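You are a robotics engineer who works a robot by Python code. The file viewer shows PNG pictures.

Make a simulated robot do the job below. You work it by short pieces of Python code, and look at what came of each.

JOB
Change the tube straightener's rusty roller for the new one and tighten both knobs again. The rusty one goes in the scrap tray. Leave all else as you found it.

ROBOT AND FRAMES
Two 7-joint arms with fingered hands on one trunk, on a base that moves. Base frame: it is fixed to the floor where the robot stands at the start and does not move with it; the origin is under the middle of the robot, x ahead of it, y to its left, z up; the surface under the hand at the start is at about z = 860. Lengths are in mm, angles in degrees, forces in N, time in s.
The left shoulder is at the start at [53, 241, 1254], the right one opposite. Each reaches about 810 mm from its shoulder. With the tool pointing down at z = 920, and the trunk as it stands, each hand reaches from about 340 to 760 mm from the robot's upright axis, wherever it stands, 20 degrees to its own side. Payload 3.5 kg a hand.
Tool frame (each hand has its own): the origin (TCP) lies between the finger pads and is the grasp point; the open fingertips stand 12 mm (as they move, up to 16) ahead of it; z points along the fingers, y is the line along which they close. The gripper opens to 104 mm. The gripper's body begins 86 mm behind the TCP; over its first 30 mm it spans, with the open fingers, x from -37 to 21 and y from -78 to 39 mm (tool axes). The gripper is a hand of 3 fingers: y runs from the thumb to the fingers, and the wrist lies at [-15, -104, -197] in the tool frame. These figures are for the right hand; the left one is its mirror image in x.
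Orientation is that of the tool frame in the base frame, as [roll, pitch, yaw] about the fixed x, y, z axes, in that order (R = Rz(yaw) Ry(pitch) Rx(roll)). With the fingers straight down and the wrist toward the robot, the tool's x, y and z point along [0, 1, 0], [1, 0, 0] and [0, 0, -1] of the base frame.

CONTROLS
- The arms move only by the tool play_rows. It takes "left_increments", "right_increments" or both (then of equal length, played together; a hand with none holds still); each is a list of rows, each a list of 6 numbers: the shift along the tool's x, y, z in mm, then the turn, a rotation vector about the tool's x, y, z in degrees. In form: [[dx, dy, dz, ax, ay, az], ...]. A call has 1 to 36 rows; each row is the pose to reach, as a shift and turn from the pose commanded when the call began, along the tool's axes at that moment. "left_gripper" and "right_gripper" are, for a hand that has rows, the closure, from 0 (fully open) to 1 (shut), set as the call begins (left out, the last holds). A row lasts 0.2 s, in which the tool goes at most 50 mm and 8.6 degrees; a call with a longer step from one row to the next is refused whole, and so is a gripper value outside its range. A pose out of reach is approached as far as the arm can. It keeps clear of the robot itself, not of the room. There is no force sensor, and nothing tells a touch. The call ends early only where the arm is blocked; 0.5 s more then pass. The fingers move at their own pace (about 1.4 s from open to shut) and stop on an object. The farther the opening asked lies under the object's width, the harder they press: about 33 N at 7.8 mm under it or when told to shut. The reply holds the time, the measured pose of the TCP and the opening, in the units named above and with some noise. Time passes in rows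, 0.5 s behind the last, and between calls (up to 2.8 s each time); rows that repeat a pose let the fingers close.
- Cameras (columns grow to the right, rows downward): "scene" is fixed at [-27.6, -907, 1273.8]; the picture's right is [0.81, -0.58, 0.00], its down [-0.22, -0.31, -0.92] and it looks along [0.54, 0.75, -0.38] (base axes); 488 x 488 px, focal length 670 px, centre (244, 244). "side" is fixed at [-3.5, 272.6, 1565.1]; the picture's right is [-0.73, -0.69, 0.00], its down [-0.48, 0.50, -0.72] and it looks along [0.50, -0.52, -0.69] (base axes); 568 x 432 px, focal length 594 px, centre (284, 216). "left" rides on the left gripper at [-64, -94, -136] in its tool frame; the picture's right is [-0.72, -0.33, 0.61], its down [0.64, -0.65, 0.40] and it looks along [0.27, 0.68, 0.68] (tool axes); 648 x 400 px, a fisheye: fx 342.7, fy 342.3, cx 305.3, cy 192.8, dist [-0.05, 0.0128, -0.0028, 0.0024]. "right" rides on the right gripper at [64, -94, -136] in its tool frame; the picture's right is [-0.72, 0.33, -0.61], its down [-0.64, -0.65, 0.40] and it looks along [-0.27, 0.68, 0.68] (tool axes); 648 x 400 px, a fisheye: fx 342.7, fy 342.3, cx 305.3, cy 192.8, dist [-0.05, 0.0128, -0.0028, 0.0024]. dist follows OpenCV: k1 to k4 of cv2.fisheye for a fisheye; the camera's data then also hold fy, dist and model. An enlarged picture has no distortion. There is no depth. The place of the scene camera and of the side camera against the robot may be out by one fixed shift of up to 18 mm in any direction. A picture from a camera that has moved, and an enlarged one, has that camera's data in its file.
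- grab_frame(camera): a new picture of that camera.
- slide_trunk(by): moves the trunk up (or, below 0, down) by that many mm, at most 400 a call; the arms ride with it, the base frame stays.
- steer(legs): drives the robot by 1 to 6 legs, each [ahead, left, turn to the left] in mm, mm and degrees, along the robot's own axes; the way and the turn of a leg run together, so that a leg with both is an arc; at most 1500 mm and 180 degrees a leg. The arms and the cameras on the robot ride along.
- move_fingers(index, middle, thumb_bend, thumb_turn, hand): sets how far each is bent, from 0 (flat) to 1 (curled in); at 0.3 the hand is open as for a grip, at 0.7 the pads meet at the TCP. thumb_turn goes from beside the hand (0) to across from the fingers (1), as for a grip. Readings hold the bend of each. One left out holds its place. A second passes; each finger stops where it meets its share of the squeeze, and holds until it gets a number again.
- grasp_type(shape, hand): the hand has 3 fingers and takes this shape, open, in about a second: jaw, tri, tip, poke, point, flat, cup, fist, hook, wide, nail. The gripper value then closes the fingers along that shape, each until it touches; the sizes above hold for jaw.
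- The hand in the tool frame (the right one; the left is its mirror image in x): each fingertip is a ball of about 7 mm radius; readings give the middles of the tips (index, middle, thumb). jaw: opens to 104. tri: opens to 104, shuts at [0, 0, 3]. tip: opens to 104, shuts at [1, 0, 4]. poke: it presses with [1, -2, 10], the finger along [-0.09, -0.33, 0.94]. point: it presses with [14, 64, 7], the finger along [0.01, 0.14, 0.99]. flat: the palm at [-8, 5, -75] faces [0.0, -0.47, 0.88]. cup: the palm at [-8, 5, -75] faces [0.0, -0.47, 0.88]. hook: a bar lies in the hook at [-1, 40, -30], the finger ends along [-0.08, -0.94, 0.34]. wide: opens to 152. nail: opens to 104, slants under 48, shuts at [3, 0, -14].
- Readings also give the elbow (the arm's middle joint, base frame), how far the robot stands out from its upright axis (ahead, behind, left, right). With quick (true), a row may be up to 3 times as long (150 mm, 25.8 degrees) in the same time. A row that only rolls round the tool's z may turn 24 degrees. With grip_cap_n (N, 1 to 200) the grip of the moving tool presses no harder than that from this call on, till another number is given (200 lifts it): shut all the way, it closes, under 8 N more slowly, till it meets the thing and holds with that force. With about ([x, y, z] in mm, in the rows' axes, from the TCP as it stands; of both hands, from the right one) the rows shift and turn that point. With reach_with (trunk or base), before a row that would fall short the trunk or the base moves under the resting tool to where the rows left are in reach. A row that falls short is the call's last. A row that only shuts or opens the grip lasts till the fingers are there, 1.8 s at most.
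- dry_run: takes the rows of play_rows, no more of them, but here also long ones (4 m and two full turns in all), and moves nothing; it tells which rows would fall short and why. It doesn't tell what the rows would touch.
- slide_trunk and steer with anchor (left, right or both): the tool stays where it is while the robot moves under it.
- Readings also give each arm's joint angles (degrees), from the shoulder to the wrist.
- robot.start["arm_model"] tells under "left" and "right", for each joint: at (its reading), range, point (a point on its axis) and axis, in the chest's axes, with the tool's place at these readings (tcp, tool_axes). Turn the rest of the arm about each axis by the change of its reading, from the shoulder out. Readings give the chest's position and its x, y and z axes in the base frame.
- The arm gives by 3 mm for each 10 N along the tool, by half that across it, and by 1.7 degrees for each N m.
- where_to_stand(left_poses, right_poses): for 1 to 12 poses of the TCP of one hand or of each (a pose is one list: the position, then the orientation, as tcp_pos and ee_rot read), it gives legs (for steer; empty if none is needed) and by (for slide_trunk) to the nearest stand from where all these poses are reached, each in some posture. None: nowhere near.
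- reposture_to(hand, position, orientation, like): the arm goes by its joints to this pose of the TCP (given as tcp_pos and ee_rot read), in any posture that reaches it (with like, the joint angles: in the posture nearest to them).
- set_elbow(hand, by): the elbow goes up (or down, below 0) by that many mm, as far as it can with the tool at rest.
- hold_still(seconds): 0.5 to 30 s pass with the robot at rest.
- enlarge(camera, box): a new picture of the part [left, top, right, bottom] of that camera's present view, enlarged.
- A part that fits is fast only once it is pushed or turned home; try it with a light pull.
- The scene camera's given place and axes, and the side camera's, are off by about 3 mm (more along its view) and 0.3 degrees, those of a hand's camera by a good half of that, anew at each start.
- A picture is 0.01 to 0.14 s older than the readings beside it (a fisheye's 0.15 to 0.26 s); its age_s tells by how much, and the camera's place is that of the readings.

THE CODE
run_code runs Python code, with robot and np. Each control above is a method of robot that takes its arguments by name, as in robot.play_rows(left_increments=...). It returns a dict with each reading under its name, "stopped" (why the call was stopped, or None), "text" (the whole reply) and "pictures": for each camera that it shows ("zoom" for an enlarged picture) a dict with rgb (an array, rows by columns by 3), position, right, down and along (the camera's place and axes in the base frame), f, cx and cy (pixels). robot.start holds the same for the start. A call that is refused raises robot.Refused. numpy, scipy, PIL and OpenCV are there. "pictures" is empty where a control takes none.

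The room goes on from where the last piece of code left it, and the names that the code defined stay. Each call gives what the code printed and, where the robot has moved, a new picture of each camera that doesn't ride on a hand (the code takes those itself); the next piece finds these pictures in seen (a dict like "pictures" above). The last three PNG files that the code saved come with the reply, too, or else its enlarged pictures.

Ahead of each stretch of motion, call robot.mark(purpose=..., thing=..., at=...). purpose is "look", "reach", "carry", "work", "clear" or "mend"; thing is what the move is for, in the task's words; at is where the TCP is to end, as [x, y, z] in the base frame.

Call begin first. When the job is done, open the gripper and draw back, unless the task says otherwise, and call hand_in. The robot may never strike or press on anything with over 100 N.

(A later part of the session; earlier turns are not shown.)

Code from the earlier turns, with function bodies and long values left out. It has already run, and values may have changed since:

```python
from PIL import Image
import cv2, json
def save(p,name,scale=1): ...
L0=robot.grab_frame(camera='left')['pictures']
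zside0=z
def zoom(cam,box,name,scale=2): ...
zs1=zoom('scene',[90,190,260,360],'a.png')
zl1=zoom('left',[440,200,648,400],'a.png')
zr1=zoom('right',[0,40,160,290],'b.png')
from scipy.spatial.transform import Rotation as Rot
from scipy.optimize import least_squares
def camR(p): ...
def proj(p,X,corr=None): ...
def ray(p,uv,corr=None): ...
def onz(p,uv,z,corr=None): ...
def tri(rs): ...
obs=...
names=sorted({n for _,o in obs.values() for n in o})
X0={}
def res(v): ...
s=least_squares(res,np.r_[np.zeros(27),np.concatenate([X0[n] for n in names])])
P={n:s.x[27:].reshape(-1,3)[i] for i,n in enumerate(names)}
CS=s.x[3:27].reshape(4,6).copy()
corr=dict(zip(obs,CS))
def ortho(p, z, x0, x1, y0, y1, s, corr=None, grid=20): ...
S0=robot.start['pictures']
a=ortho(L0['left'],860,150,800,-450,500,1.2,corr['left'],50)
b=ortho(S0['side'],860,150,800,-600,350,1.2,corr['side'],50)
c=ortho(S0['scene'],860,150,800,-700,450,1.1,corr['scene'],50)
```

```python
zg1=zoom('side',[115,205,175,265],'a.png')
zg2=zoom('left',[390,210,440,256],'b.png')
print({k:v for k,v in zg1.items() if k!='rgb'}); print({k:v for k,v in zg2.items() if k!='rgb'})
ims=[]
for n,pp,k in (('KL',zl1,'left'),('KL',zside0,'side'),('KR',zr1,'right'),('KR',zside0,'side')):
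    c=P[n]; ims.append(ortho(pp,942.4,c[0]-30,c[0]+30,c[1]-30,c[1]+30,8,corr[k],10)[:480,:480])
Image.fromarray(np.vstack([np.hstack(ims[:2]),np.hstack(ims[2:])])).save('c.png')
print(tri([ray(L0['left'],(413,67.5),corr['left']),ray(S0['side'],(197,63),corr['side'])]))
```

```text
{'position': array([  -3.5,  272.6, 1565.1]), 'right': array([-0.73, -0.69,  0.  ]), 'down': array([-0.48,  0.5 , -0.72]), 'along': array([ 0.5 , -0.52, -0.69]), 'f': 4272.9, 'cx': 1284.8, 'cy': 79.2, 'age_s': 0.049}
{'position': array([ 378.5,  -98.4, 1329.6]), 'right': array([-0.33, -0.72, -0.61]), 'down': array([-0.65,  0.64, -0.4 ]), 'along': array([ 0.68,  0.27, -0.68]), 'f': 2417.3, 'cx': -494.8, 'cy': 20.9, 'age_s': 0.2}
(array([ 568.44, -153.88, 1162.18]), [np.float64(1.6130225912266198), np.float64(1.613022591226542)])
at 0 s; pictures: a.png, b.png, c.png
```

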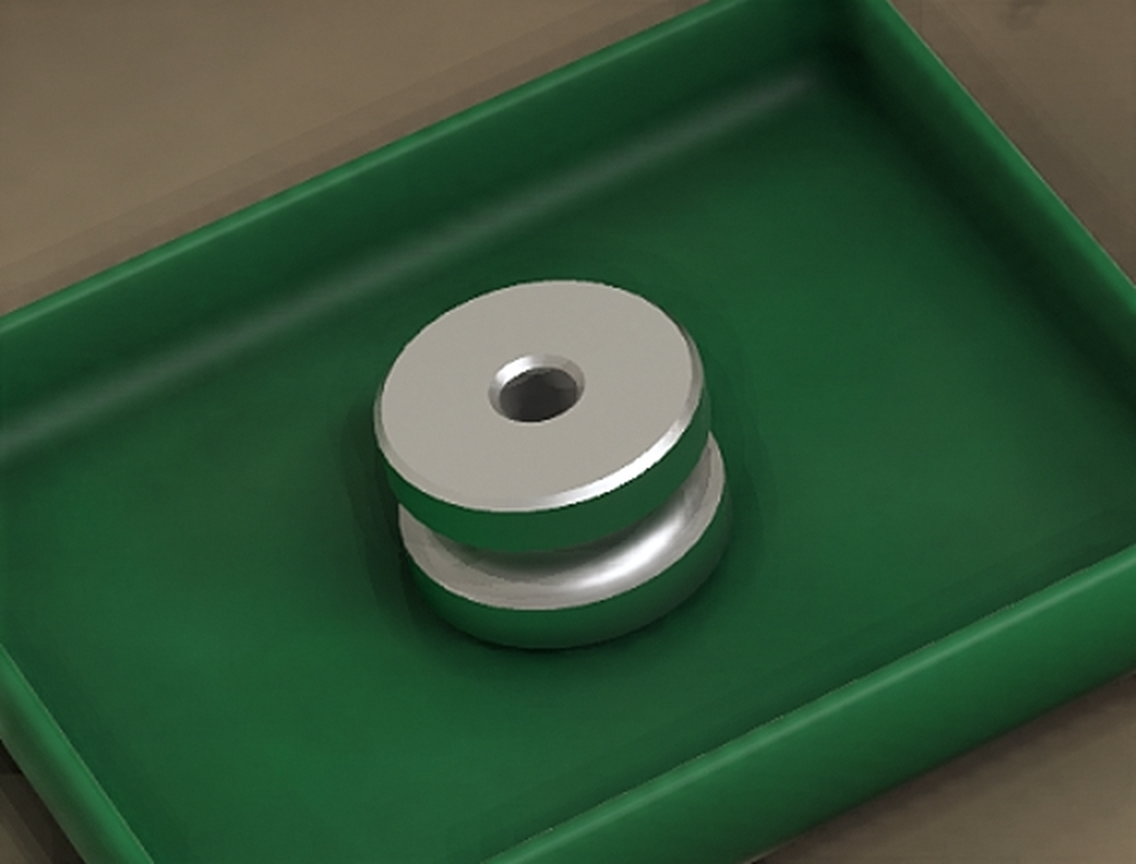

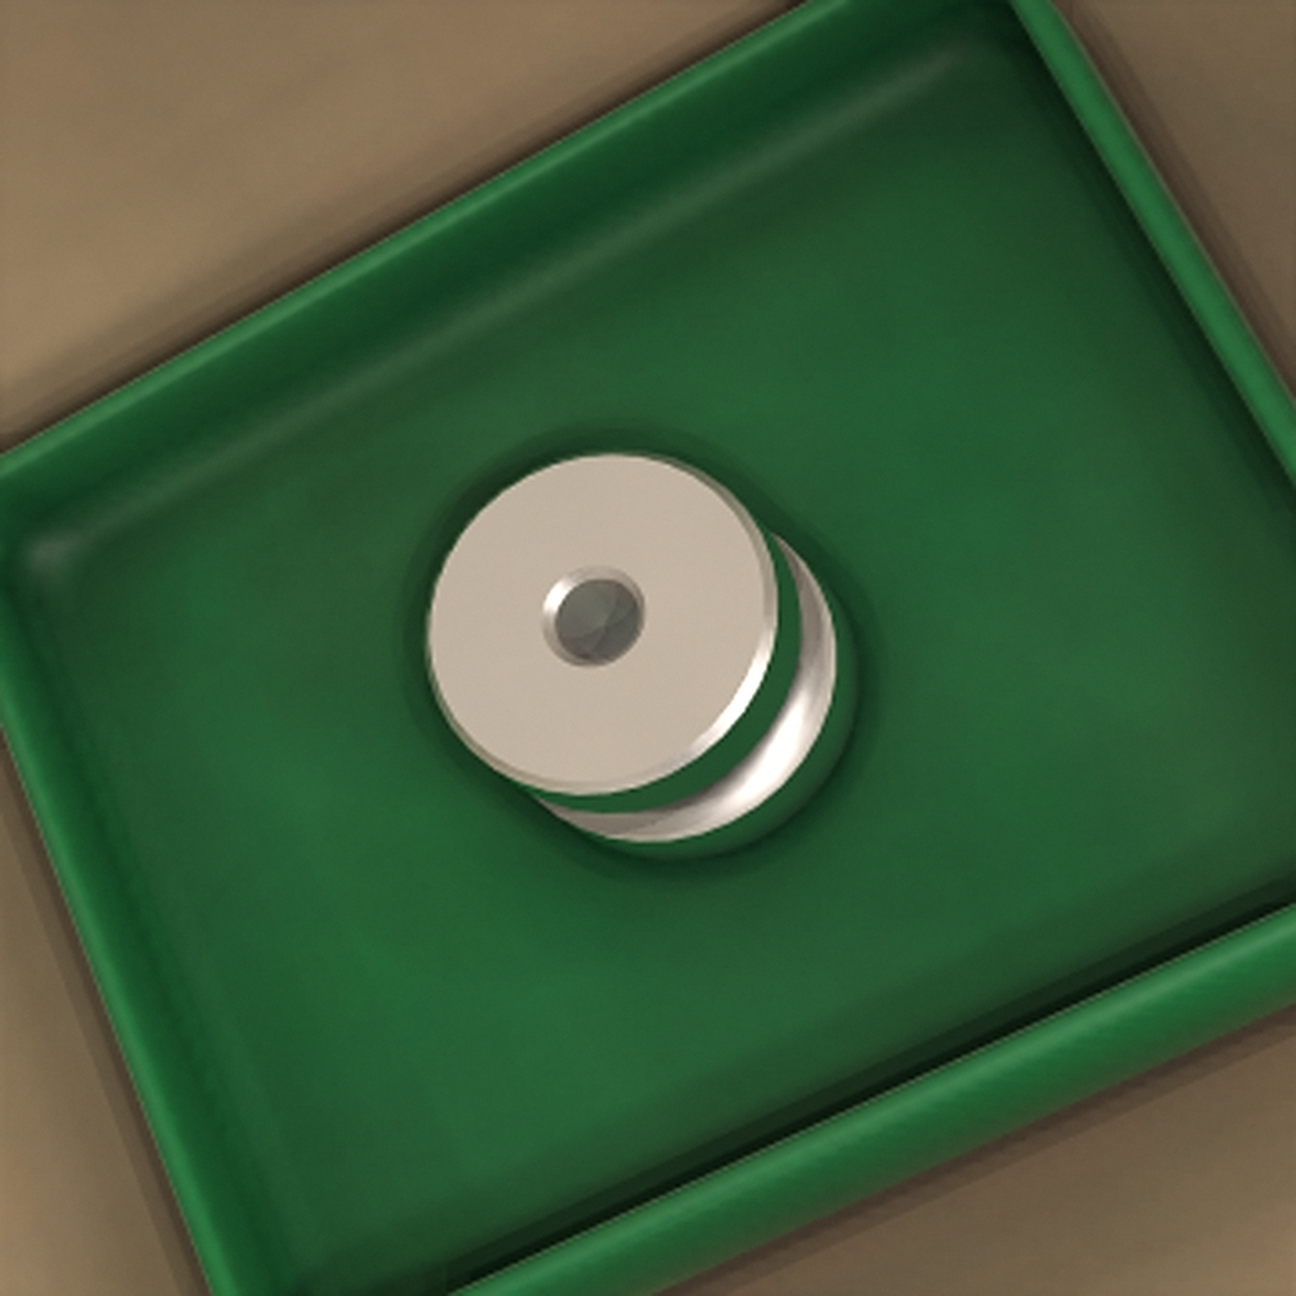

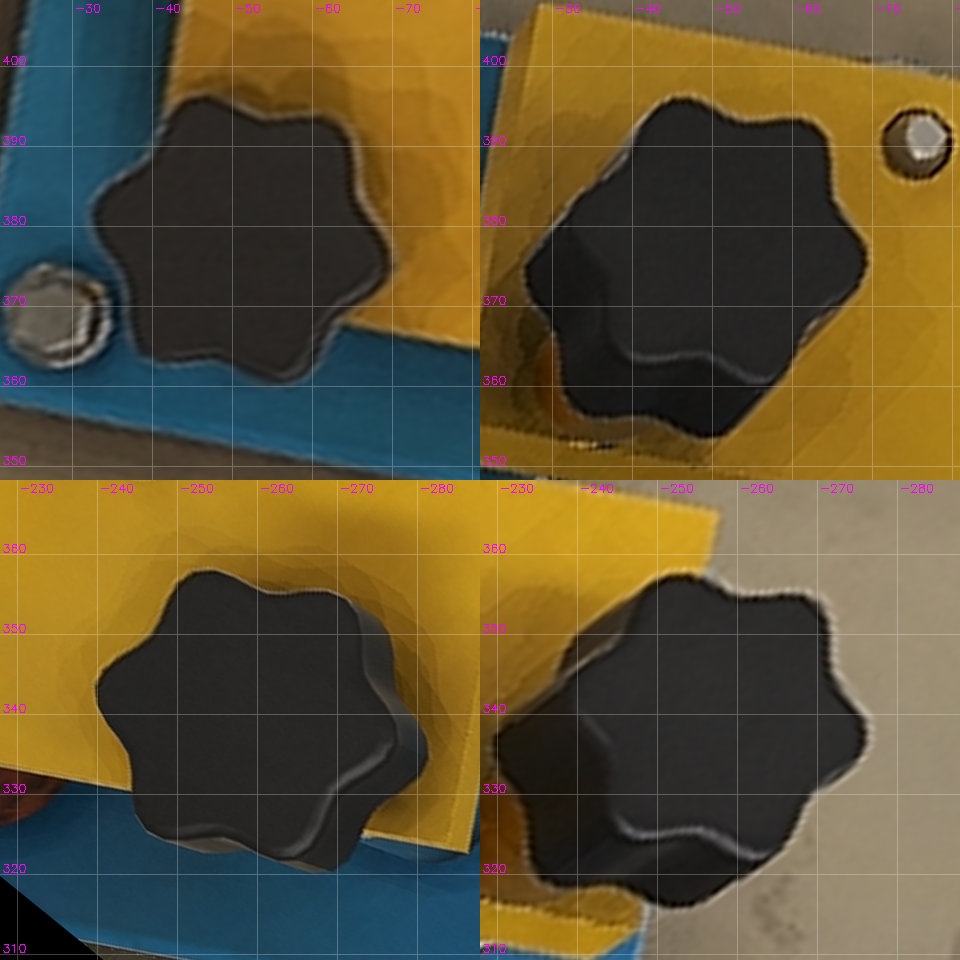

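```python
NEW,e=tri([ray(zg1,(537/2,388/2),corr['side']),ray(zg2,(594/2,616/2),corr['left'])]); print(NEW,e)
for uv in [(376,420),(703,370)]: print(onz(zg1,np.array(uv)/2,NEW[2]-1,corr['side'])-NEW)
for uv in [(489,398),(585,380)]: print(onz(zg1,np.array(uv)/2,NEW[2],corr['side'])-NEW)
ST=dict(robot.start)
def Rdown(az,tilt=0):  # tool y along azimuth az (deg), z down
    return Rot.from_euler('xyz',[180,0,90+az],degrees=True).as_matrix()
def Rof(e): return Rot.from_euler('xyz',e,degrees=True).as_matrix()
CMD={h:(np.array(ST[h+'_tcp_pos']),Rof(ST[h+'_ee_rot'])) for h in ('left','right')}
def rows_for(h,poses,base=None):
    p0,R0_=base or CMD[h]
    return [list(map(float,np.r_[R0_.T@(np.array(p)-p0),np.degrees(Rot.from_matrix(R0_.T@R).as_rotvec())])) for p,R in poses]
for h,k in (('left','KL'),('right','KR'),('right','KL'),('left','KR')):
    for sg in (1,-1):
        p=P[k].copy(); p[2]=938
        poses=[(p+[0,0,80],Rdown(0)),(p,Rdown(0))]+[(p,Rdown(sg*a)) for a in range(10,180,10)]
        try:
            r=robot.dry_run(**{h+'_increments':rows_for(h,poses)}); print(h,k,sg,r['text'][:900]); print()
        except robot.Refused as ex: print(h,k,sg,'refused',ex)
```

```text
[616.47 -46.93 886.63] [np.float64(0.1106065053841743), np.float64(0.11060650538402639)]
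[ 9.7  14.71 -1.  ]
[-10.35 -14.88  -1.  ]
[2.47 4.56 0.  ]
[-2.99 -4.44  0.  ]
left KL 1 left hand would fall short: row 11, 12, 13, 14, 15, 16, 17, 18, 19 (row 11: joint 6, 7 at its end (1 is at the shoulder); short by 2.0 mm and 6.0 degrees; another posture of the arm reaches the last pose; with reach_with the robot looks for a place from which the rows are in reach)
left fingertips at the last pose, as now bent (base frame): [[323.0, -34.0, 935.0], [319.0, -51.0, 934.0], [437.0, -61.0, 936.0]]

left KL -1 every row is in reach
left fingertips at the last pose, as now bent (base frame): [[321.0, -55.0, 935.0], [322.0, -72.0, 934.0], [437.0, -40.0, 936.0]]

right KR 1 right hand would fall short: row 1, 2, 3, 4 (row 1: joint 4 at its end (1 is at the shoulder); short by 97.0 mm and 0.0 degrees; another posture of the arm reaches the last pose; with reach_with the robot looks for a place from which the rows are in reach)
right fingertips at the last pose, as now bent (base frame): [[282.0, -253.0, 935.0], [284.0, -236.0, 934.0], [398.0, -267.0, 936.0]]

right KR -1 right hand would fall short: row 1, 2, 3, 4, 5, 6, 7, 8, 9, 10, 11, 12, 13, 14, 15, 16, 17, 18, 19 (row 1: joint 4 at its end (1 is at the shoulder); short by 97.0 mm and 0.0 degrees; another posture of the arm reaches the last pose; with reach_with the robot looks for a place from which the rows are in reach)
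right fingertips at the last pose, as now bent (base frame): [[284.0, -273.0, 935.0], [280.0, -256.0, 934.0], [398.0, -247.0, 936.0]]

right KL 1 right hand would fall short: row 1, 2, 3, 4, 5, 6, 7, 8, 9, 10, 11, 12, 13, 14, 15, 16, 17, 18, 19 (row 1: joint 4 at its end (1 is at the shoulder); short by 252.0 mm and 0.0 degrees; another posture of the arm reaches the last pose; with reach_with the robot looks for a place from which the rows are in reach)
right fingertips at the last pose, as now bent (base frame): [[321.0, -46.0, 935.0], [323.0, -29.0, 934.0], [437.0, -61.0, 936.0]]

right KL -1 right hand would fall short: row 1, 2, 3, 4, 5, 6, 7, 8, 9, 10, 11, 12, 13, 14, 15, 16, 17, 18, 19 (row 1: joint 4 at its end (1 is at the shoulder); short by 252.0 mm and 0.0 degrees; another posture of the arm reaches the last pose; with reach_with the robot looks for a place from which the rows are in reach)
right fingertips at the last pose, as now bent (base frame): [[323.0, -66.0, 935.0], [319.0, -50.0, 934.0], [438.0, -40.0, 936.0]]

left KR 1 left hand would fall short: row 1, 2, 3, 4, 5, 6, 7, 8, 9, 10, 11, 12, 13, 14, 15, 16, 17, 18, 19 (row 1: joint 2 at its end (1 is at the shoulder); short by 89.0 mm and 0.0 degrees; no clear posture reaches the last pose from here; it does with the base 0.0 mm ahead and -200.0 to the left; with reach_with the robot looks for a place from which the rows are in reach)
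left fingertips at the last pose, as now bent (base frame): [[283.0, -241.0, 935.0], [279.0, -258.0, 934.0], [398.0, -268.0, 936.0]]

left KR -1 left hand would fall short: row 1, 2, 3, 4, 5, 14, 15, 16, 17, 18, 19 (row 1: joint 2 at its end (1 is at the shoulder); short by 89.0 mm and 0.0 degrees; no clear posture reaches the last pose from here; it does with the base 0.0 mm ahead and -100.0 to the left and the trunk moved by -150.0; with reach_with the robot looks for a place from which the rows are in reach)
left fingertips at the last pose, as now bent (base frame): [[281.0, -261.0, 935.0], [283.0, -278.0, 934.0], [398.0, -247.0, 936.0]]
at 0 s; pictures: scene, side
```

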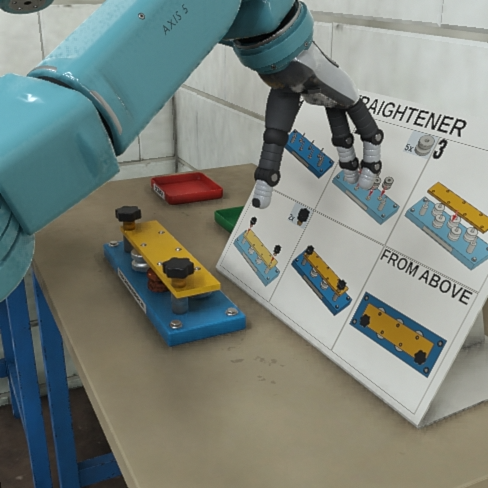

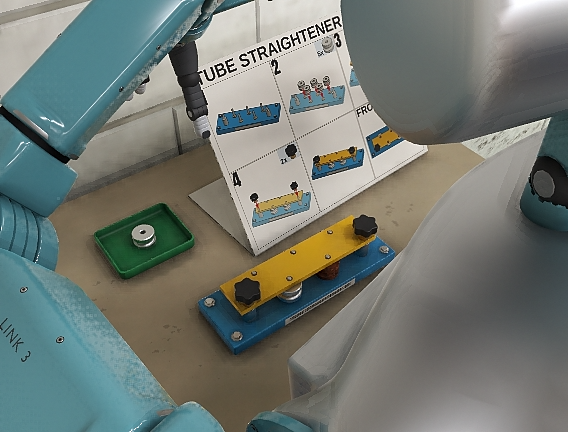

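```python
AM=robot.start['arm_model']
def fk(h,q):
    m=AM[h]; R=np.eye(3); t=np.zeros(3); pts=[]; axs=[]
    for i in range(7):
        a=np.array(m['axis'][i]); a=a/np.linalg.norm(a); p=np.array(m['point'][i])
        pts.append(R@p+t); axs.append(R@a)
        Ri=Rot.from_rotvec(a*np.radians(q[i]-m['at'][i])).as_matrix()
        t=R@(p-Ri@p)+t; R=R@Ri
    T=np.array(m['tool_axes']).T; U,_,Vt=np.linalg.svd(T); T=U@Vt
    return R@np.array(m['tcp'])+t,R@T,np.array(pts),np.array(axs)
def ik(h,p,R,q0,it=60,cen=0.05):
    q=np.array(q0,float); rg=np.array(AM[h]['range']); mid=rg.mean(1); hw=(rg[:,1]-rg[:,0])/2
    for _ in range(it):
        pp,RR,pts,axs=fk(h,q)
        e=np.r_[(p-pp)/300,Rot.from_matrix(R@RR.T).as_rotvec()]
        J=np.vstack([np.cross(axs,pp-pts).T/300,axs.T])
        Ji=J.T@np.linalg.inv(J@J.T+1e-4*np.eye(6))
        x=(q-mid)/hw
        g=-np.sign(x)*np.abs(x)**5*cen*2
        dq=Ji@e+(np.eye(7)-Ji@J)@g
        dq*=min(1,0.3/np.abs(dq).max())
        q=np.clip(q+np.degrees(dq),rg[:,0],rg[:,1])
    pp,RR,pts,axs=fk(h,q)
    err=np.linalg.norm(p-pp)+300*np.linalg.norm(Rot.from_matrix(R@RR.T).as_rotvec())
    return q,err,np.minimum(q-rg[:,0],rg[:,1]-q).min(),pts
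def chest(bx,by,hd,dz=0):
    Rb=Rot.from_euler('z',hd,degrees=True).as_matrix()
    return np.array([bx,by,0])+Rb@np.array([34.7,-1,1256.2+dz]), Rb@np.array(ST['chest axes']).T
def ikw(h,p,R,q0,ch,it=40):
    c,Rc=ch; q,err,mg,pts=ik(h,Rc.T@(np.array(p)-c),Rc.T@R,q0,it); return q,err,mg,pts@Rc.T+c
def scan(h,p,ch,azs):
    q=AM[h]['at']; out=[]
    for i,a in enumerate(azs):
        q,err,mg,pts=ikw(h,p,Rdown(a),q,ch,100 if i==0 else 20); out.append(int(mg) if err<2 else -1)
    return out
KL=np.r_[P['KL'][:2],937]; KR=np.r_[P['KR'][:2],937]
for b in [(0,0,0),(-60,-80,0),(-100,-70,-10),(-60,-70,-10),(-140,-60,-10),(-100,-30,-10)]:
    ch=chest(*b); print(b)
    print('  L KL +',scan('left',KL,ch,range(-10,111,20)),' -',scan('left',KL,ch,range(-10,-231,-20)))
    print('  R KR -',scan('right',KR,ch,range(-10,-111,-20)),' +',scan('right',KR,ch,range(-10,231,20)))
    print('  L N2',scan('left',np.r_[P['N2'][:2],900],ch,range(-10,-131,-20)),' new',scan('left',NEW-[0,0,6],ch,range(-10,-131,-20)),' red',scan('left',[615,195,885],ch,range(30,-91,-20)))
    print('  R plate',scan('right',[378,-158,912],ch,[-10]),scan('right',[378,-158,960],ch,[-10]),scan('right',[320,-450,1000],ch,[-10]))
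```

```text
(0, 0, 0)
  L KL + [21, 10, 5, 5, 5, -1, -1]  - [21, 26, 27, 32, 40, 40, 34, 26, 19, 11, 5, 2]
  R KR - [-1, -1, -1, -1, -1, -1]  + [-1, -1, 2, 9, 17, 25, 31, 24, 18, 14, 12, 12, 12]
  L N2 [5, 12, 17, 19, 19, 15, 7]  new [17, 20, 18, -1, -1, -1, -1]  red [36, 50, 57, 57, 54, 34, -1]
  R plate [8] [4] [6]
(-60, -80, 0)
  L KL + [27, 14, 5, 4, 5, 1, -1]  - [27, 27, 31, 38, 47, 47, 34, 22, 13, 7, 4, 4]
  R KR - [9, 0, -1, 3, -1, -1]  + [9, 8, 11, 17, 25, 34, 42, 30, 21, 15, 12, 11, 11]
  L N2 [21, 27, 31, 33, 31, 26, 17]  new [17, -1, -1, -1, -1, -1, -1]  red [44, 50, 46, 30, -1, -1, -1]
  R plate [12] [14] [5]
(-100, -70, -10)
  L KL + [27, 15, 6, 4, 5, 1, -1]  - [27, 27, 30, 37, 47, 48, 34, 22, 14, 7, 5, 5]
  R KR - [23, 10, 0, 1, 4, 0]  + [23, 26, 30, 37, 46, 45, 33, 22, 14, 8, 5, 5, -1]
  L N2 [26, 37, 41, 43, 41, 36, 27]  new [27, 10, -1, -1, -1, -1, -1]  red [48, 51, 46, 30, -1, -1, -1]
  R plate [23] [-1] [22]
(-60, -70, -10)
  L KL + [19, 10, 3, 4, 4, -1, -1]  - [19, 19, 22, 28, 36, 46, 39, 27, 18, 12, 9, 8]
  R KR - [17, 5, -1, 3, 4, -1]  + [17, 17, 20, 27, 35, 45, 36, 26, 18, 12, 9, 8, 3]
  L N2 [21, 36, 38, 42, 43, 39, 32]  new [39, 41, 37, -1, -1, -1, -1]  red [45, 59, 65, 55, 36, -1, -1]
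  R plate [18] [-1] [14]
(-140, -60, -10)
  L KL + [33, 19, 9, 4, 4, 4, 3]  - [33, 36, 41, 48, 57, 43, 29, 17, 6, -1, -1, -1]
  R KR - [28, 15, 4, 0, 2, 3]  + [28, 35, 40, 47, 53, 40, 28, 17, 7, -1, -1, -1, -1]
  L N2 [28, 34, 38, 39, 35, 28, 15]  new [-1, -1, -1, -1, -1, -1, -1]  red [-1, 0, -1, -1, -1, -1, -1]
  R plate [29] [-1] [16]
(-100, -30, -10)
  L KL + [28, 15, 6, 4, 5, 4, -1]  - [28, 31, 34, 41, 50, 49, 35, 23, 13, 5, 2, 0]
  R KR - [24, 13, 1, 0, 3, 3]  + [24, 26, 30, 38, 48, 42, 30, 20, 12, 7, 5, 3, -1]
  L N2 [23, 29, 33, 35, 33, 28, 18]  new [-1, -1, -1, -1, -1, -1, -1]  red [47, 52, 49, 35, -1, -1, -1]
  R plate [25] [-1] [26]
at 0 s; pictures: none, as the robot has not moved
```

```python
U=(P['F1']-P['F3']); U[2]=0; U/=np.linalg.norm(U); V=np.array([U[1],-U[0],0]); AZ=np.degrees(np.arctan2(V[1],V[0])); print(U,V,AZ)
def circ(c,r,z,n=72):
    a=np.linspace(0,2*np.pi,n); return np.c_[c[0]+r*np.cos(a),c[1]+r*np.sin(a),np.full(n,z)]
def overlay(p,curves,name,cor=None,scale=2,col=(255,0,255)):
    im=cv2.resize(np.asarray(p['rgb']).astype(np.uint8),None,fx=scale,fy=scale,interpolation=cv2.INTER_CUBIC)
    for C in curves:
        uv=proj(p,np.atleast_2d(C),cor)*scale-0.5
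        if len(uv)==1: cv2.circle(im,(int(uv[0,0]*16),int(uv[0,1]*16)),40,col,1,cv2.LINE_AA,4)
        else: cv2.polylines(im,[(uv*16).astype(np.int32)],False,col,1,cv2.LINE_AA,4)
    if name: Image.fromarray(im).save(name)
    return im
zk=robot.enlarge(camera='scene',box=[128,240,208,320])['pictures']['zoom']
overlay(zk,[circ(P['KR'],19,930.5),circ(P['KR'],8.5,912.8),circ(P['N2'],18,902),circ(P['N2'],18,878),circ(P['KR'],10,876),circ(P['N1'],18,902),circ(P['N1'],18,878)],'a.png',corr['scene'],2.5)
save(zk,'b.png',2.5)
```

```text
[0.18 0.98 0.  ] [ 0.98 -0.18  0.  ] -10.38701176470953
at 0 s; pictures: a.png, b.png
```

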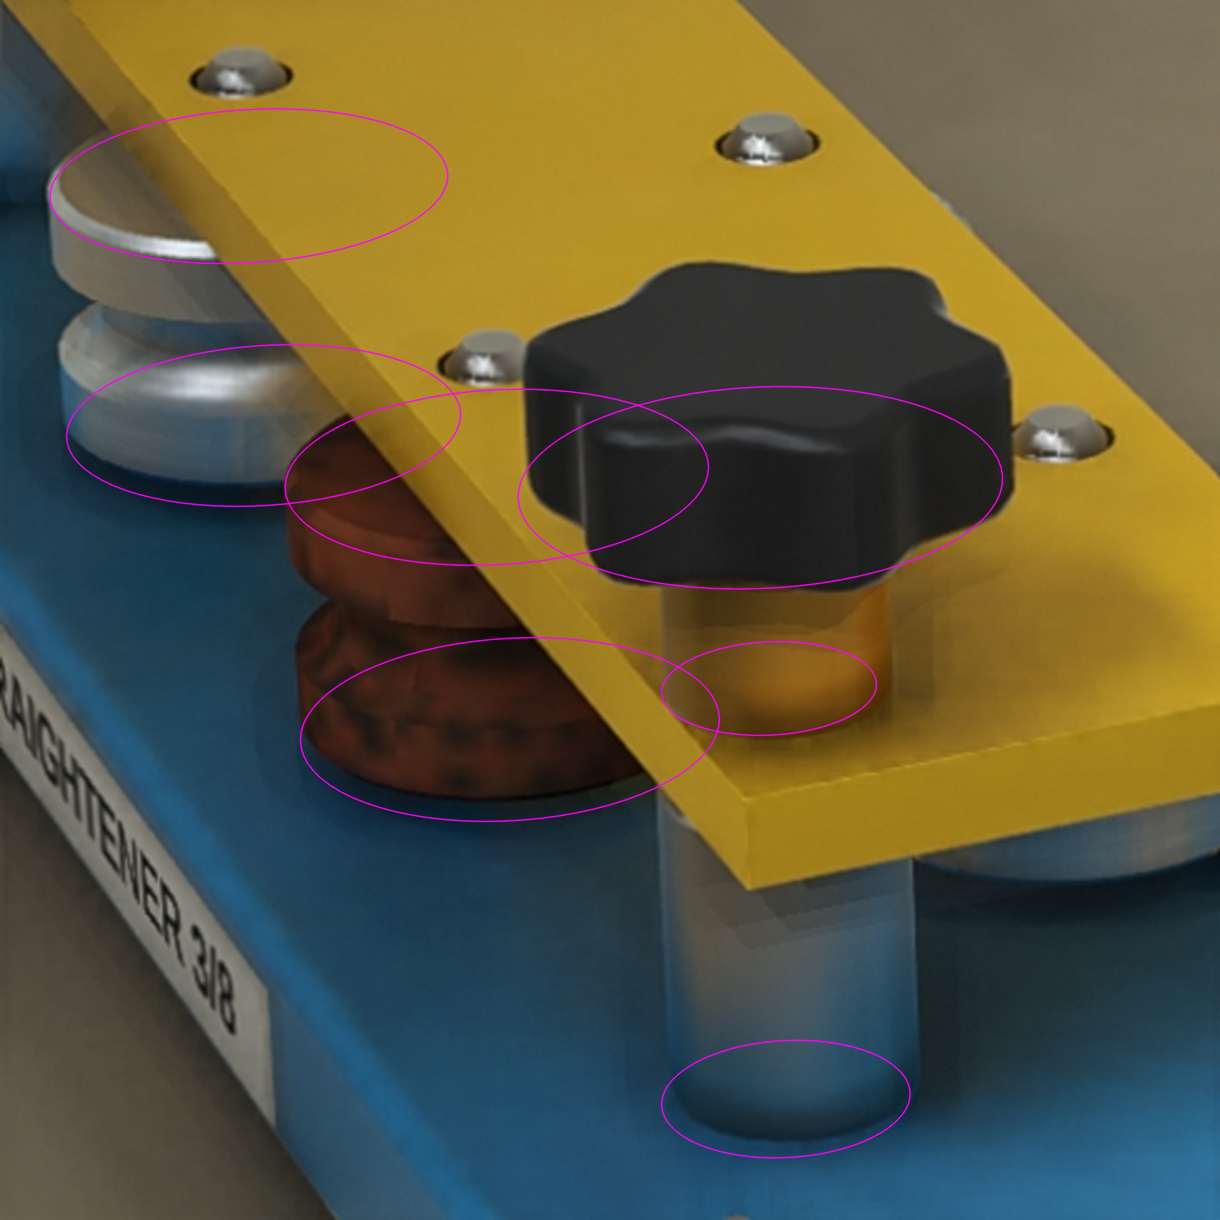

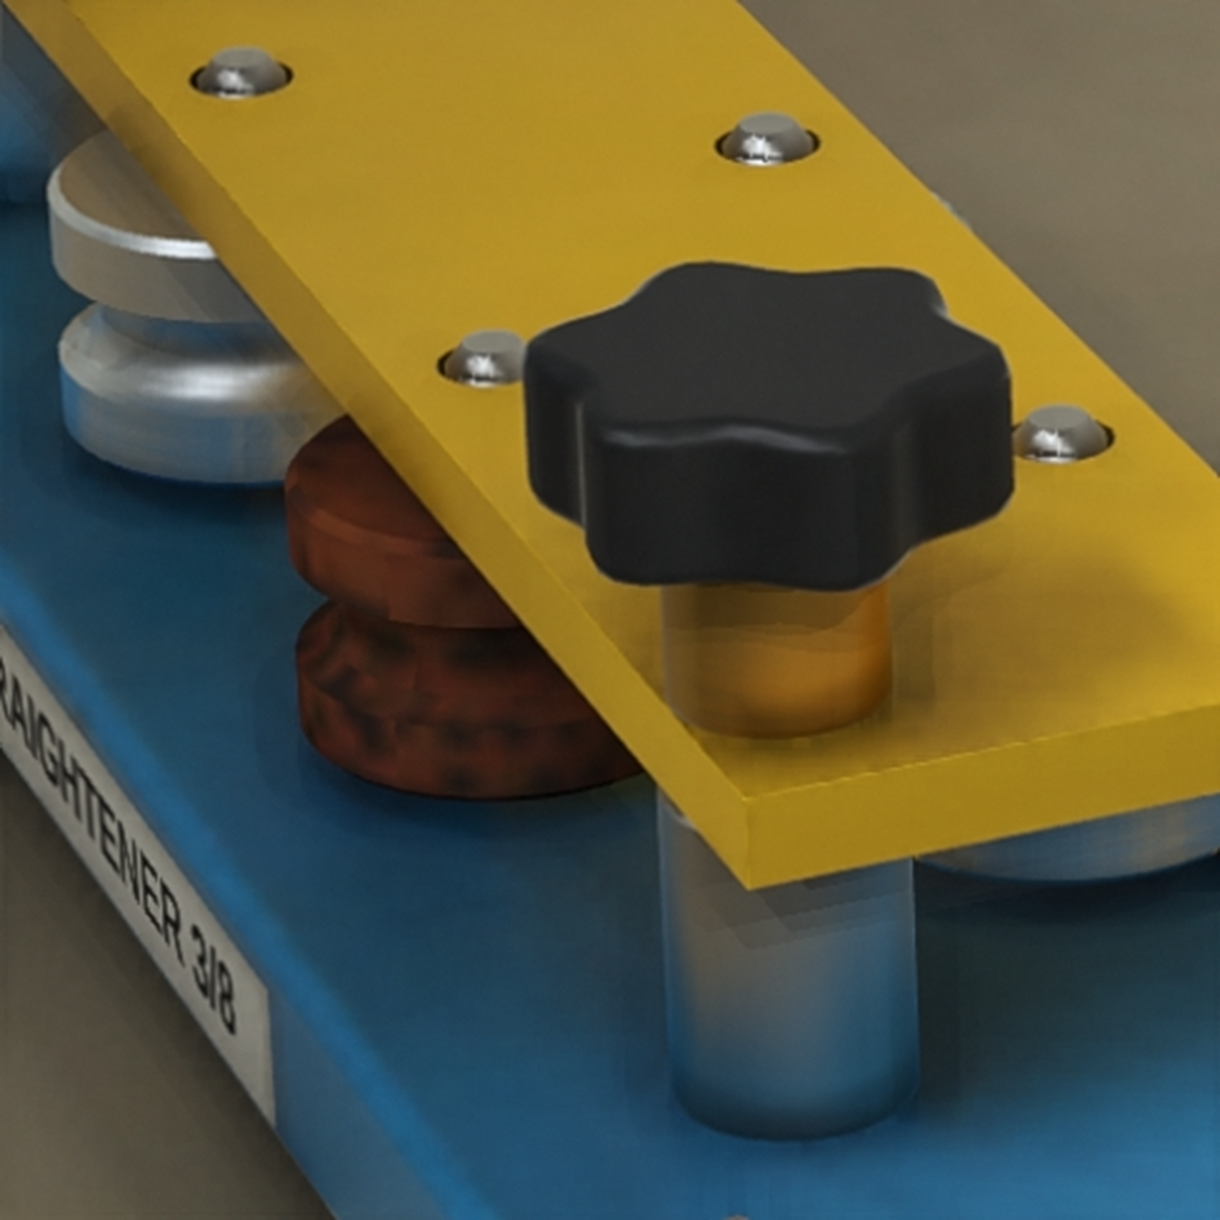

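```python
O=(P['F1']+P['F2']+P['F3'])/3; O[2]=0
def dev(u,v,z): return O+u*U+v*V+np.array([0,0,z])
def upd(r):
    global ST
    ST={**ST,**{k:v for k,v in r.items() if k not in('pictures',)}}
    return r
def show(r,h):
    print('t',r['t'],'stop',r['stopped'],h,np.array(r[h+'_tcp_pos']),np.array(r[h+'_ee_rot']),'w',r[h+'_grip_width'],'q',np.round(r[h+'_joint angles']).astype(int))
robot.mark(purpose='reach',thing='left knob',at=[float(x) for x in dev(105,-38,942)])
r=upd(robot.steer(legs=[[-75,-78,-10]]))
print(r['text'])
```

```text
t: 1.7
left_tcp_pos: [376.5, -187.7, 1194.0]
left_ee_rot: [179.9, 0.0, 79.9]
left_grip_width: 103.8
left_shape: jaw
left_bend: [0.3, 0.3, 0.3, 0.97]
left_fingertips: [[-5.7, 57.7, 3.5], [10.6, 59.1, 4.5], [0.3, -60.1, 2.2]]
left_joint angles: [93.0, 1.8, -60.9, 96.1, 49.3, -115.2, 74.3]
left_elbow: [306.7, 88.3, 1255.4]
right_tcp_pos: [214.2, -578.1, 1078.3]
right_ee_rot: [-179.9, 0.1, 80.0]
right_grip_width: 103.6
right_shape: jaw
right_bend: [0.3, 0.3, 0.3, 0.97]
right_fingertips: [[5.7, 57.0, 2.6], [-10.4, 58.6, 4.4], [0.7, -59.0, 1.4]]
right_joint angles: [-15.1, 65.4, 42.2, 126.2, 69.1, -84.1, 18.2]
right_elbow: [-140.8, -586.9, 1143.4]
trunk travel left (down, up): [-350.0, 404.0]
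robot x, y, heading: [-79.9, -68.9, -10.1]
stands out: [548.0, 240.0, 306.0, 591.0]
chest position: [-48.2, -76.4, 1257.1]
chest axes: [[0.9805, -0.1742, -0.0913], [0.1749, 0.9846, -0.0003], [0.0899, -0.0156, 0.9958]]
at 2 s; pictures: scene, side
```

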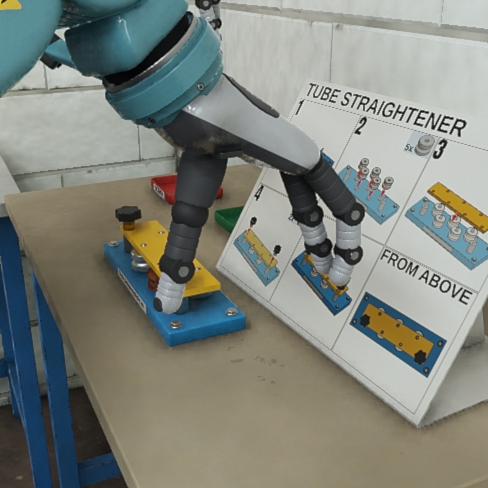

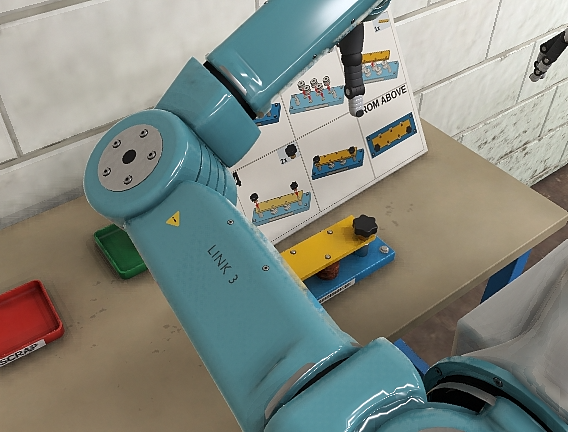

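```python
def meas(h,n=1):
    ps=[];Rs=[]
    for i in range(n):
        r=robot.grab_frame(camera=h); ps.append(r[h+'_tcp_pos']); Rs.append(Rof(r[h+'_ee_rot']))
    return np.mean(ps,0),Rot.from_matrix(np.array(Rs)).mean().as_matrix(),np.std(ps,0),r
r=robot.grab_frame(camera='left'); print(r.keys())
try:
    for h in ('left','right'):
        p,R,sd,r=meas(h,5); print(p,sd,r['t']); CMD[h]=(p,R)
except Exception as ex:
    print('ex',ex)
    CMD={h:(np.array(ST[h+'_tcp_pos']),Rof(ST[h+'_ee_rot'])) for h in ('left','right')}
def azof(R): return np.degrees(np.arctan2(R[1,1],R[0,1]))
def rows_for(h,poses,base=None):
    p0,R0_=base or CMD[h]; out=[]; prev=np.zeros(3)
    for p,R in poses:
        rv=np.degrees(Rot.from_matrix(R0_.T@R).as_rotvec()); n=np.linalg.norm(rv)
        if n>1e-6:
            alt=rv*(1-360/n)
            if np.linalg.norm(alt-prev)<np.linalg.norm(rv-prev): rv=alt
        prev=rv
        out.append(list(map(float,np.r_[R0_.T@(np.array(p)-p0),rv])))
    return out
KL=dev(105,-38,942); KR=dev(-105,-38,942)
poses=[(CMD['left'][0]+(KL+[0,0,60]-CMD['left'][0])*s,Rdown(AZ-180*s)) for s in np.linspace(0,1,13)[1:]]+[(KL,Rdown(AZ-180))]+[(KL,Rdown(AZ-180+a)) for a in range(20,301,20)]
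print(robot.dry_run(left_increments=rows_for('left',poses))['text'])
```

```text
dict_keys(['stopped', 'text', 'taken', 'pictures'])
ex 'left_tcp_pos'
left hand would fall short: row 28 (row 28: joint 6, 7 at its end (1 is at the shoulder); short by 2.0 mm and 20.0 degrees; another posture of the arm reaches the last pose; with reach_with the robot looks for a place from which the rows are in reach)
left fingertips at the last pose, as now bent (base frame): [[364.0, 6.0, 940.0], [347.0, 1.0, 939.0], [397.0, -106.0, 941.0]]
at 2 s; pictures: scene, side
```

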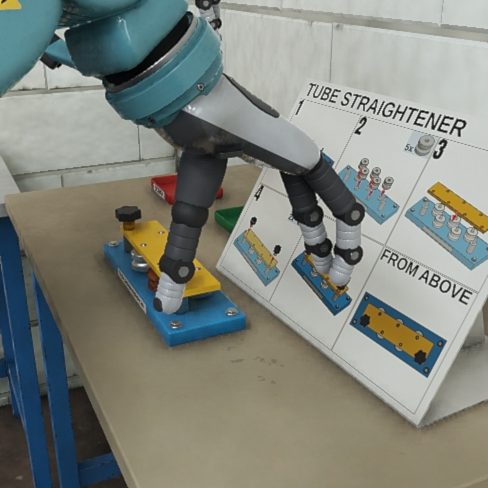

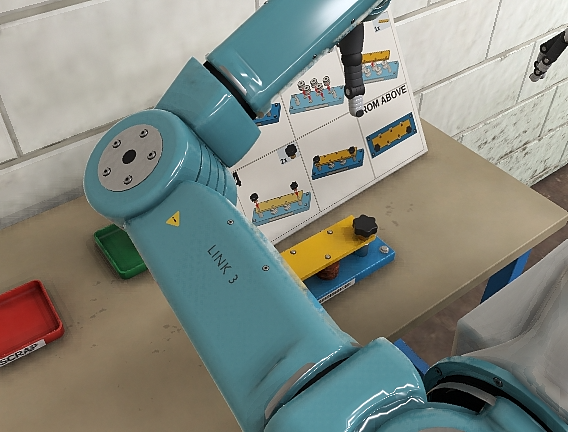

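```python
def ease(n):
    t=np.linspace(0,1,n+1)[1:]; a=0.25
    vm=1/(1-a)
    return np.where(t<a,vm*t*t/(2*a),np.where(t>1-a,1-vm*(1-t)**2/(2*a),vm*(t-a/2)))
def seg(p0,a0,p1,a1,n=None,step=45,astep=8.3,smooth=True):
    p0=np.array(p0,float);p1=np.array(p1,float)
    k=1/0.75 if smooth else 1
    if n is None: n=int(np.ceil(max(np.linalg.norm(p1-p0)/step,abs(a1-a0)/astep,0.7)*k))
    ss=ease(n) if smooth and n>2 else np.linspace(0,1,n+1)[1:]
    return [(p0+(p1-p0)*s,Rdown(a0+(a1-a0)*s)) for s in ss]
def play(h,poses,grip=None,quiet=False,**kw):
    args={h+'_increments':rows_for(h,poses)}
    if grip is not None: args[h+'_gripper']=float(grip)
    r=upd(robot.play_rows(**args,**kw))
    CMD[h]=(np.array(poses[-1][0],float),poses[-1][1])
    if not quiet:
        pe,Re=perr(r,h)
        print('t',r['t'],'stop',r['stopped'],h,np.array(r[h+'_tcp_pos']),'az %.1f'%azof(Rof(r[h+'_ee_rot'])),'err',pe,Re,'w',r[h+'_grip_width'],'q',np.round(r[h+'_joint angles']).astype(int))
    return r
def perr(r,h):
    return np.array(r[h+'_tcp_pos'])-CMD[h][0],np.degrees(Rot.from_matrix(Rof(r[h+'_ee_rot'])@CMD[h][1].T).as_rotvec())
def clo(w): return float(np.clip(1-w/104,0,1))
def mark(purpose,thing,at): robot.mark(purpose=purpose,thing=thing,at=[float(x) for x in at])
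def hz(cam,X,half,name=None,scale=2,cor=None):
    # enlarged picture about a 3D point
    full=robot.grab_frame(camera=cam)['pictures'][cam]
    uv=proj(full,X,cor); H,W=full['rgb'].shape[:2]
    box=[int(max(0,uv[0]-half)),int(max(0,uv[1]-half)),int(min(W,uv[0]+half)),int(min(H,uv[1]+half))]
    z=robot.enlarge(camera=cam,box=box)['pictures']['zoom']
    if name: save(z,name,scale)
    return z
L1=robot.grab_frame(camera='left')['pictures']['left']
mark('reach','left knob',KL)
r=play('left',seg(CMD['left'][0],-10.1,KL+[0,0,45],AZ-180),grip=clo(58))
print(r['left_fingertips'],r['left_elbow'],r['chest position'])
L2=robot.grab_frame(camera='left')['pictures']['left']; save(L2,'a.png',2)
```

```text
t 7.6 stop None left [377.3 -50.  987.9] az 169.8 err [-0.56  1.23  0.9 ] [0.07 0.39 0.19] w 57.8 q [  88   12  -92   61  114 -108 -128]
[[-6.1, 36.0, 3.7], [10.5, 35.6, 3.9], [0.8, -38.1, 2.9]] [313.2, 140.5, 1213.3] [-49.9, -77.3, 1256.0]
at 8 s; pictures: scene, side, a.png
```

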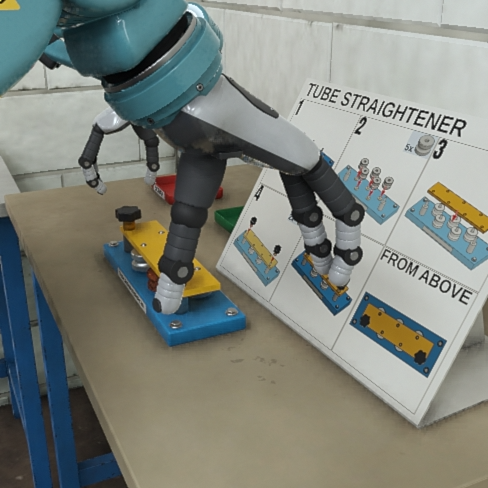

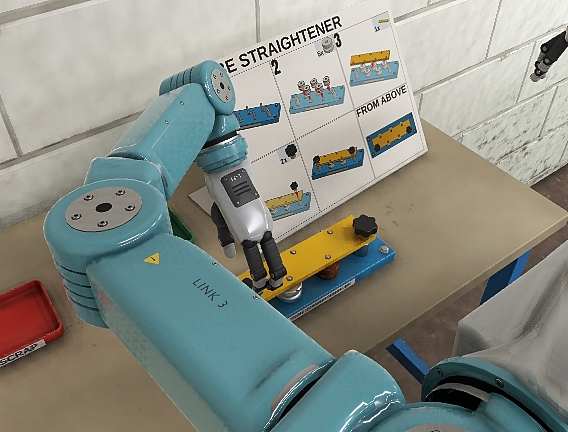

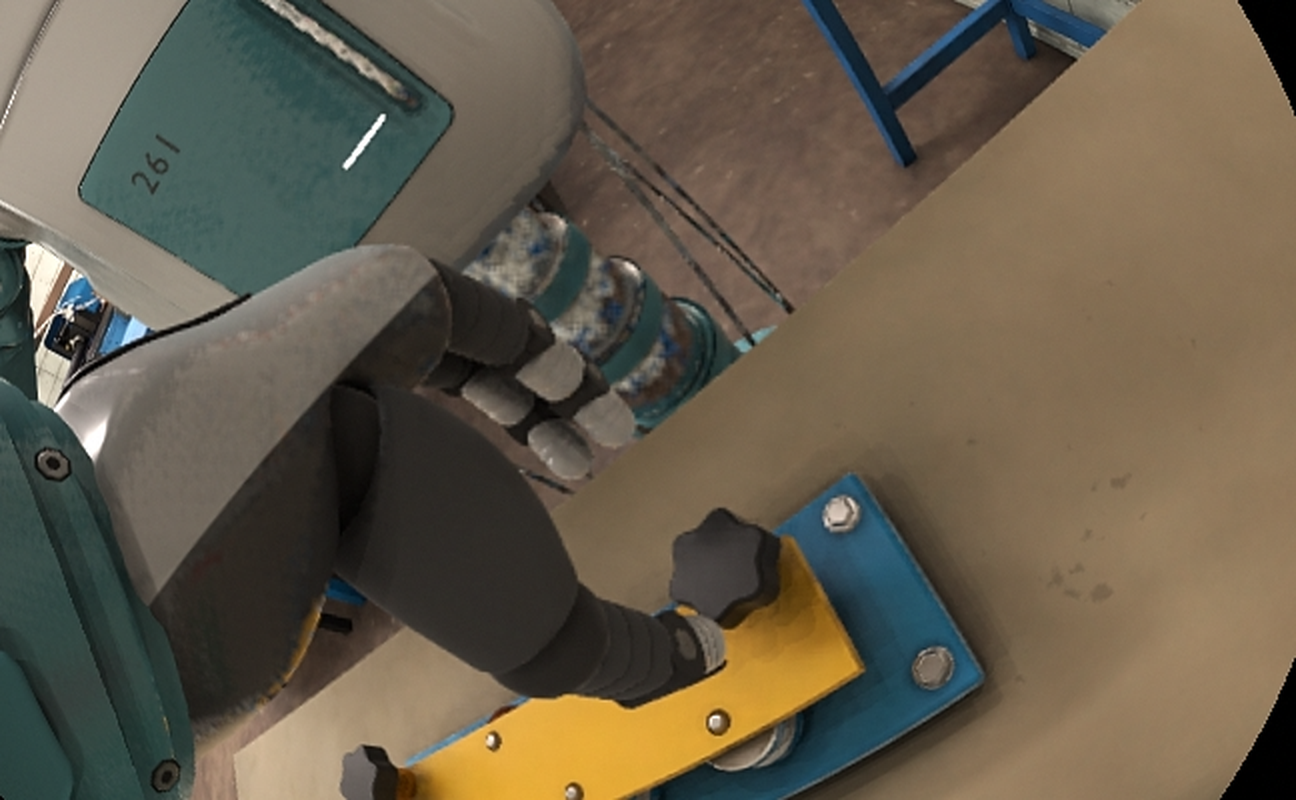

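```python
def star(c,z,ph=0,n=145):
    a=np.linspace(0,2*np.pi,n); r=17.3-1.7*np.cos(6*(a-np.radians(AZ+ph)))
    return np.c_[c[0]+r*np.cos(a),c[1]+r*np.sin(a),np.full(n,z)]
HOLES=dict(F1=(70,0),F2=(0,0),F3=(-70,0),N1=(35,-38),N2=(-35,-38))
def model_curves():
    cs=[circ(dev(*uv,0),4.75,912.8) for uv in HOLES.values()]
    cs.append(np.array([dev(u,v,912.8) for u,v in [(122.5,9),(122.5,-47),(-122.5,-47),(-122.5,9),(122.5,9)]]))
    return cs
zL2=hz('left',dev(100,-15,920),80)
overlay(zL2,model_curves()+[star(KL,942.4)]+[P['bNL'],P['bFL']],'a.png')
print({k:v for k,v in zL2.items() if k!='rgb'})
zs=hz('scene',KL+[0,0,15],50)
tips=np.array(r['left_fingertips'])@Rof(r['left_ee_rot']).T+np.array(r['left_tcp_pos'])
overlay(zs,[star(KL,942.4)]+list(tips)+[np.array(r['left_tcp_pos'])],'b.png',corr['scene'])
```

```text
{'position': array([ 482.7,   -4.5, 1122.3]), 'right': array([ 0.45,  0.65, -0.62]), 'down': array([ 0.53, -0.75, -0.41]), 'along': array([-0.72, -0.14, -0.67]), 'f': 1005.1, 'cx': 20.0, 'cy': -130.8, 'age_s': 0.193}
at 8 s; pictures: a.png, b.png
```

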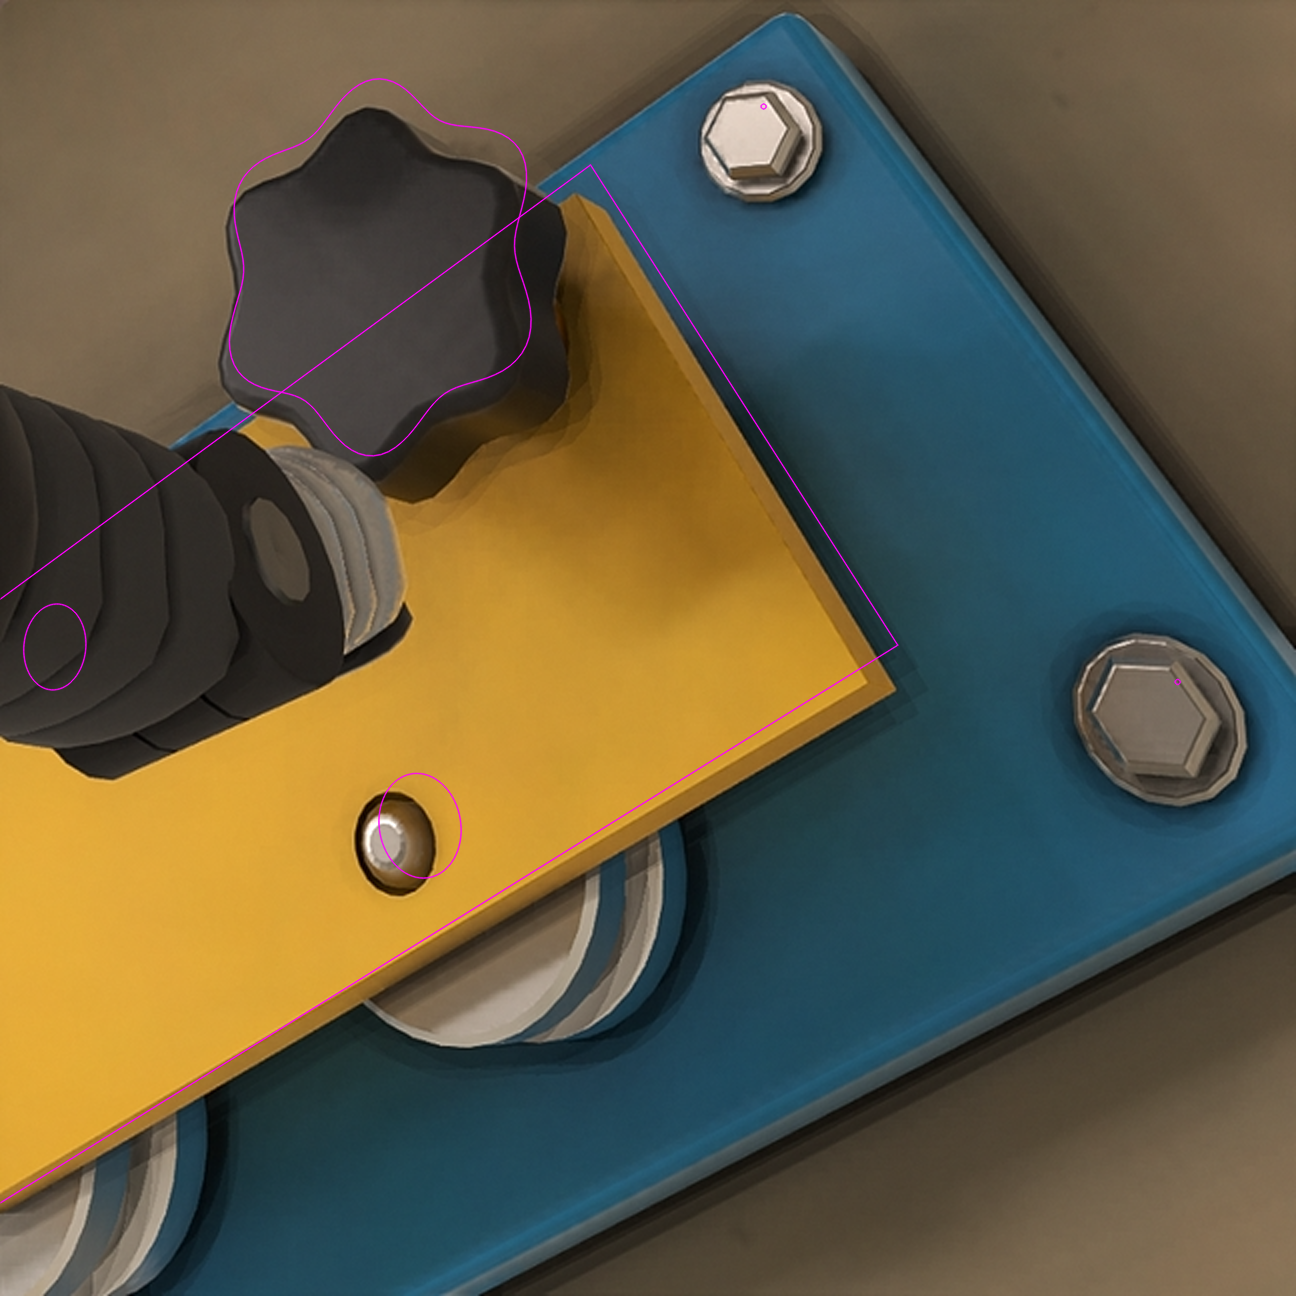

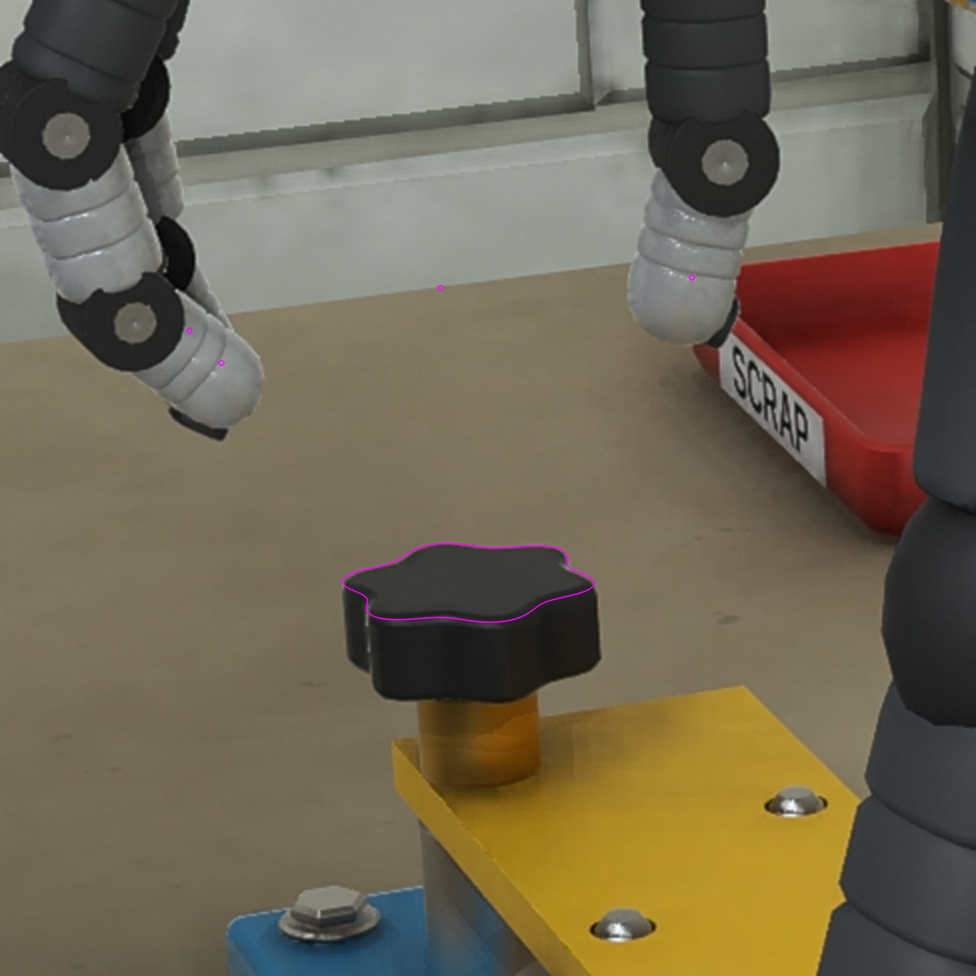

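```python
def ballcurve(p,X,rad):
    d=X-np.array(p['position']); d/=np.linalg.norm(d); a=np.cross(d,[0,0,1.]); a/=np.linalg.norm(a); b=np.cross(d,a)
    t=np.linspace(0,2*np.pi,60); return X+rad*(np.outer(np.cos(t),a)+np.outer(np.sin(t),b))
zf=robot.enlarge(camera='left',box=[230,160,380,350])['pictures']['zoom']
overlay(zf,[ballcurve(zf,t,7) for t in tips]+list(tips),'a.png')
overlay(zs,[ballcurve(zs,t,7) for t in tips],'b.png',corr['scene'])
zsd=hz('side',KL+[0,0,45],40)
overlay(zsd,[ballcurve(zsd,t,7) for t in tips]+model_curves(),'c.png',corr['side'])
for i in range(4):
    pp=robot.grab_frame(camera='left')['pictures']['left']; print(pp['position'],pp['along']*1000)
Rm=Rof(r['left_ee_rot']); print(Rm.T@(L2['position']-np.array(r['left_tcp_pos'])), (Rm.T@camR(L2)).T*100)
```

```text
[ 482.7   -4.5 1122.3] [-724.3 -142.8 -674.6]
[ 482.7   -4.5 1122.3] [-724.3 -142.8 -674.6]
[ 482.7   -4.5 1122.3] [-724.3 -142.8 -674.6]
[ 482.7   -4.5 1122.3] [-724.3 -142.8 -674.6]
[ -63.45  -94.74 -135.06] [[-71.74 -32.87  61.42]
 [ 64.27 -65.25  40.15]
 [ 26.88  68.28  67.94]]
at 8 s; pictures: a.png, b.png, c.png
```

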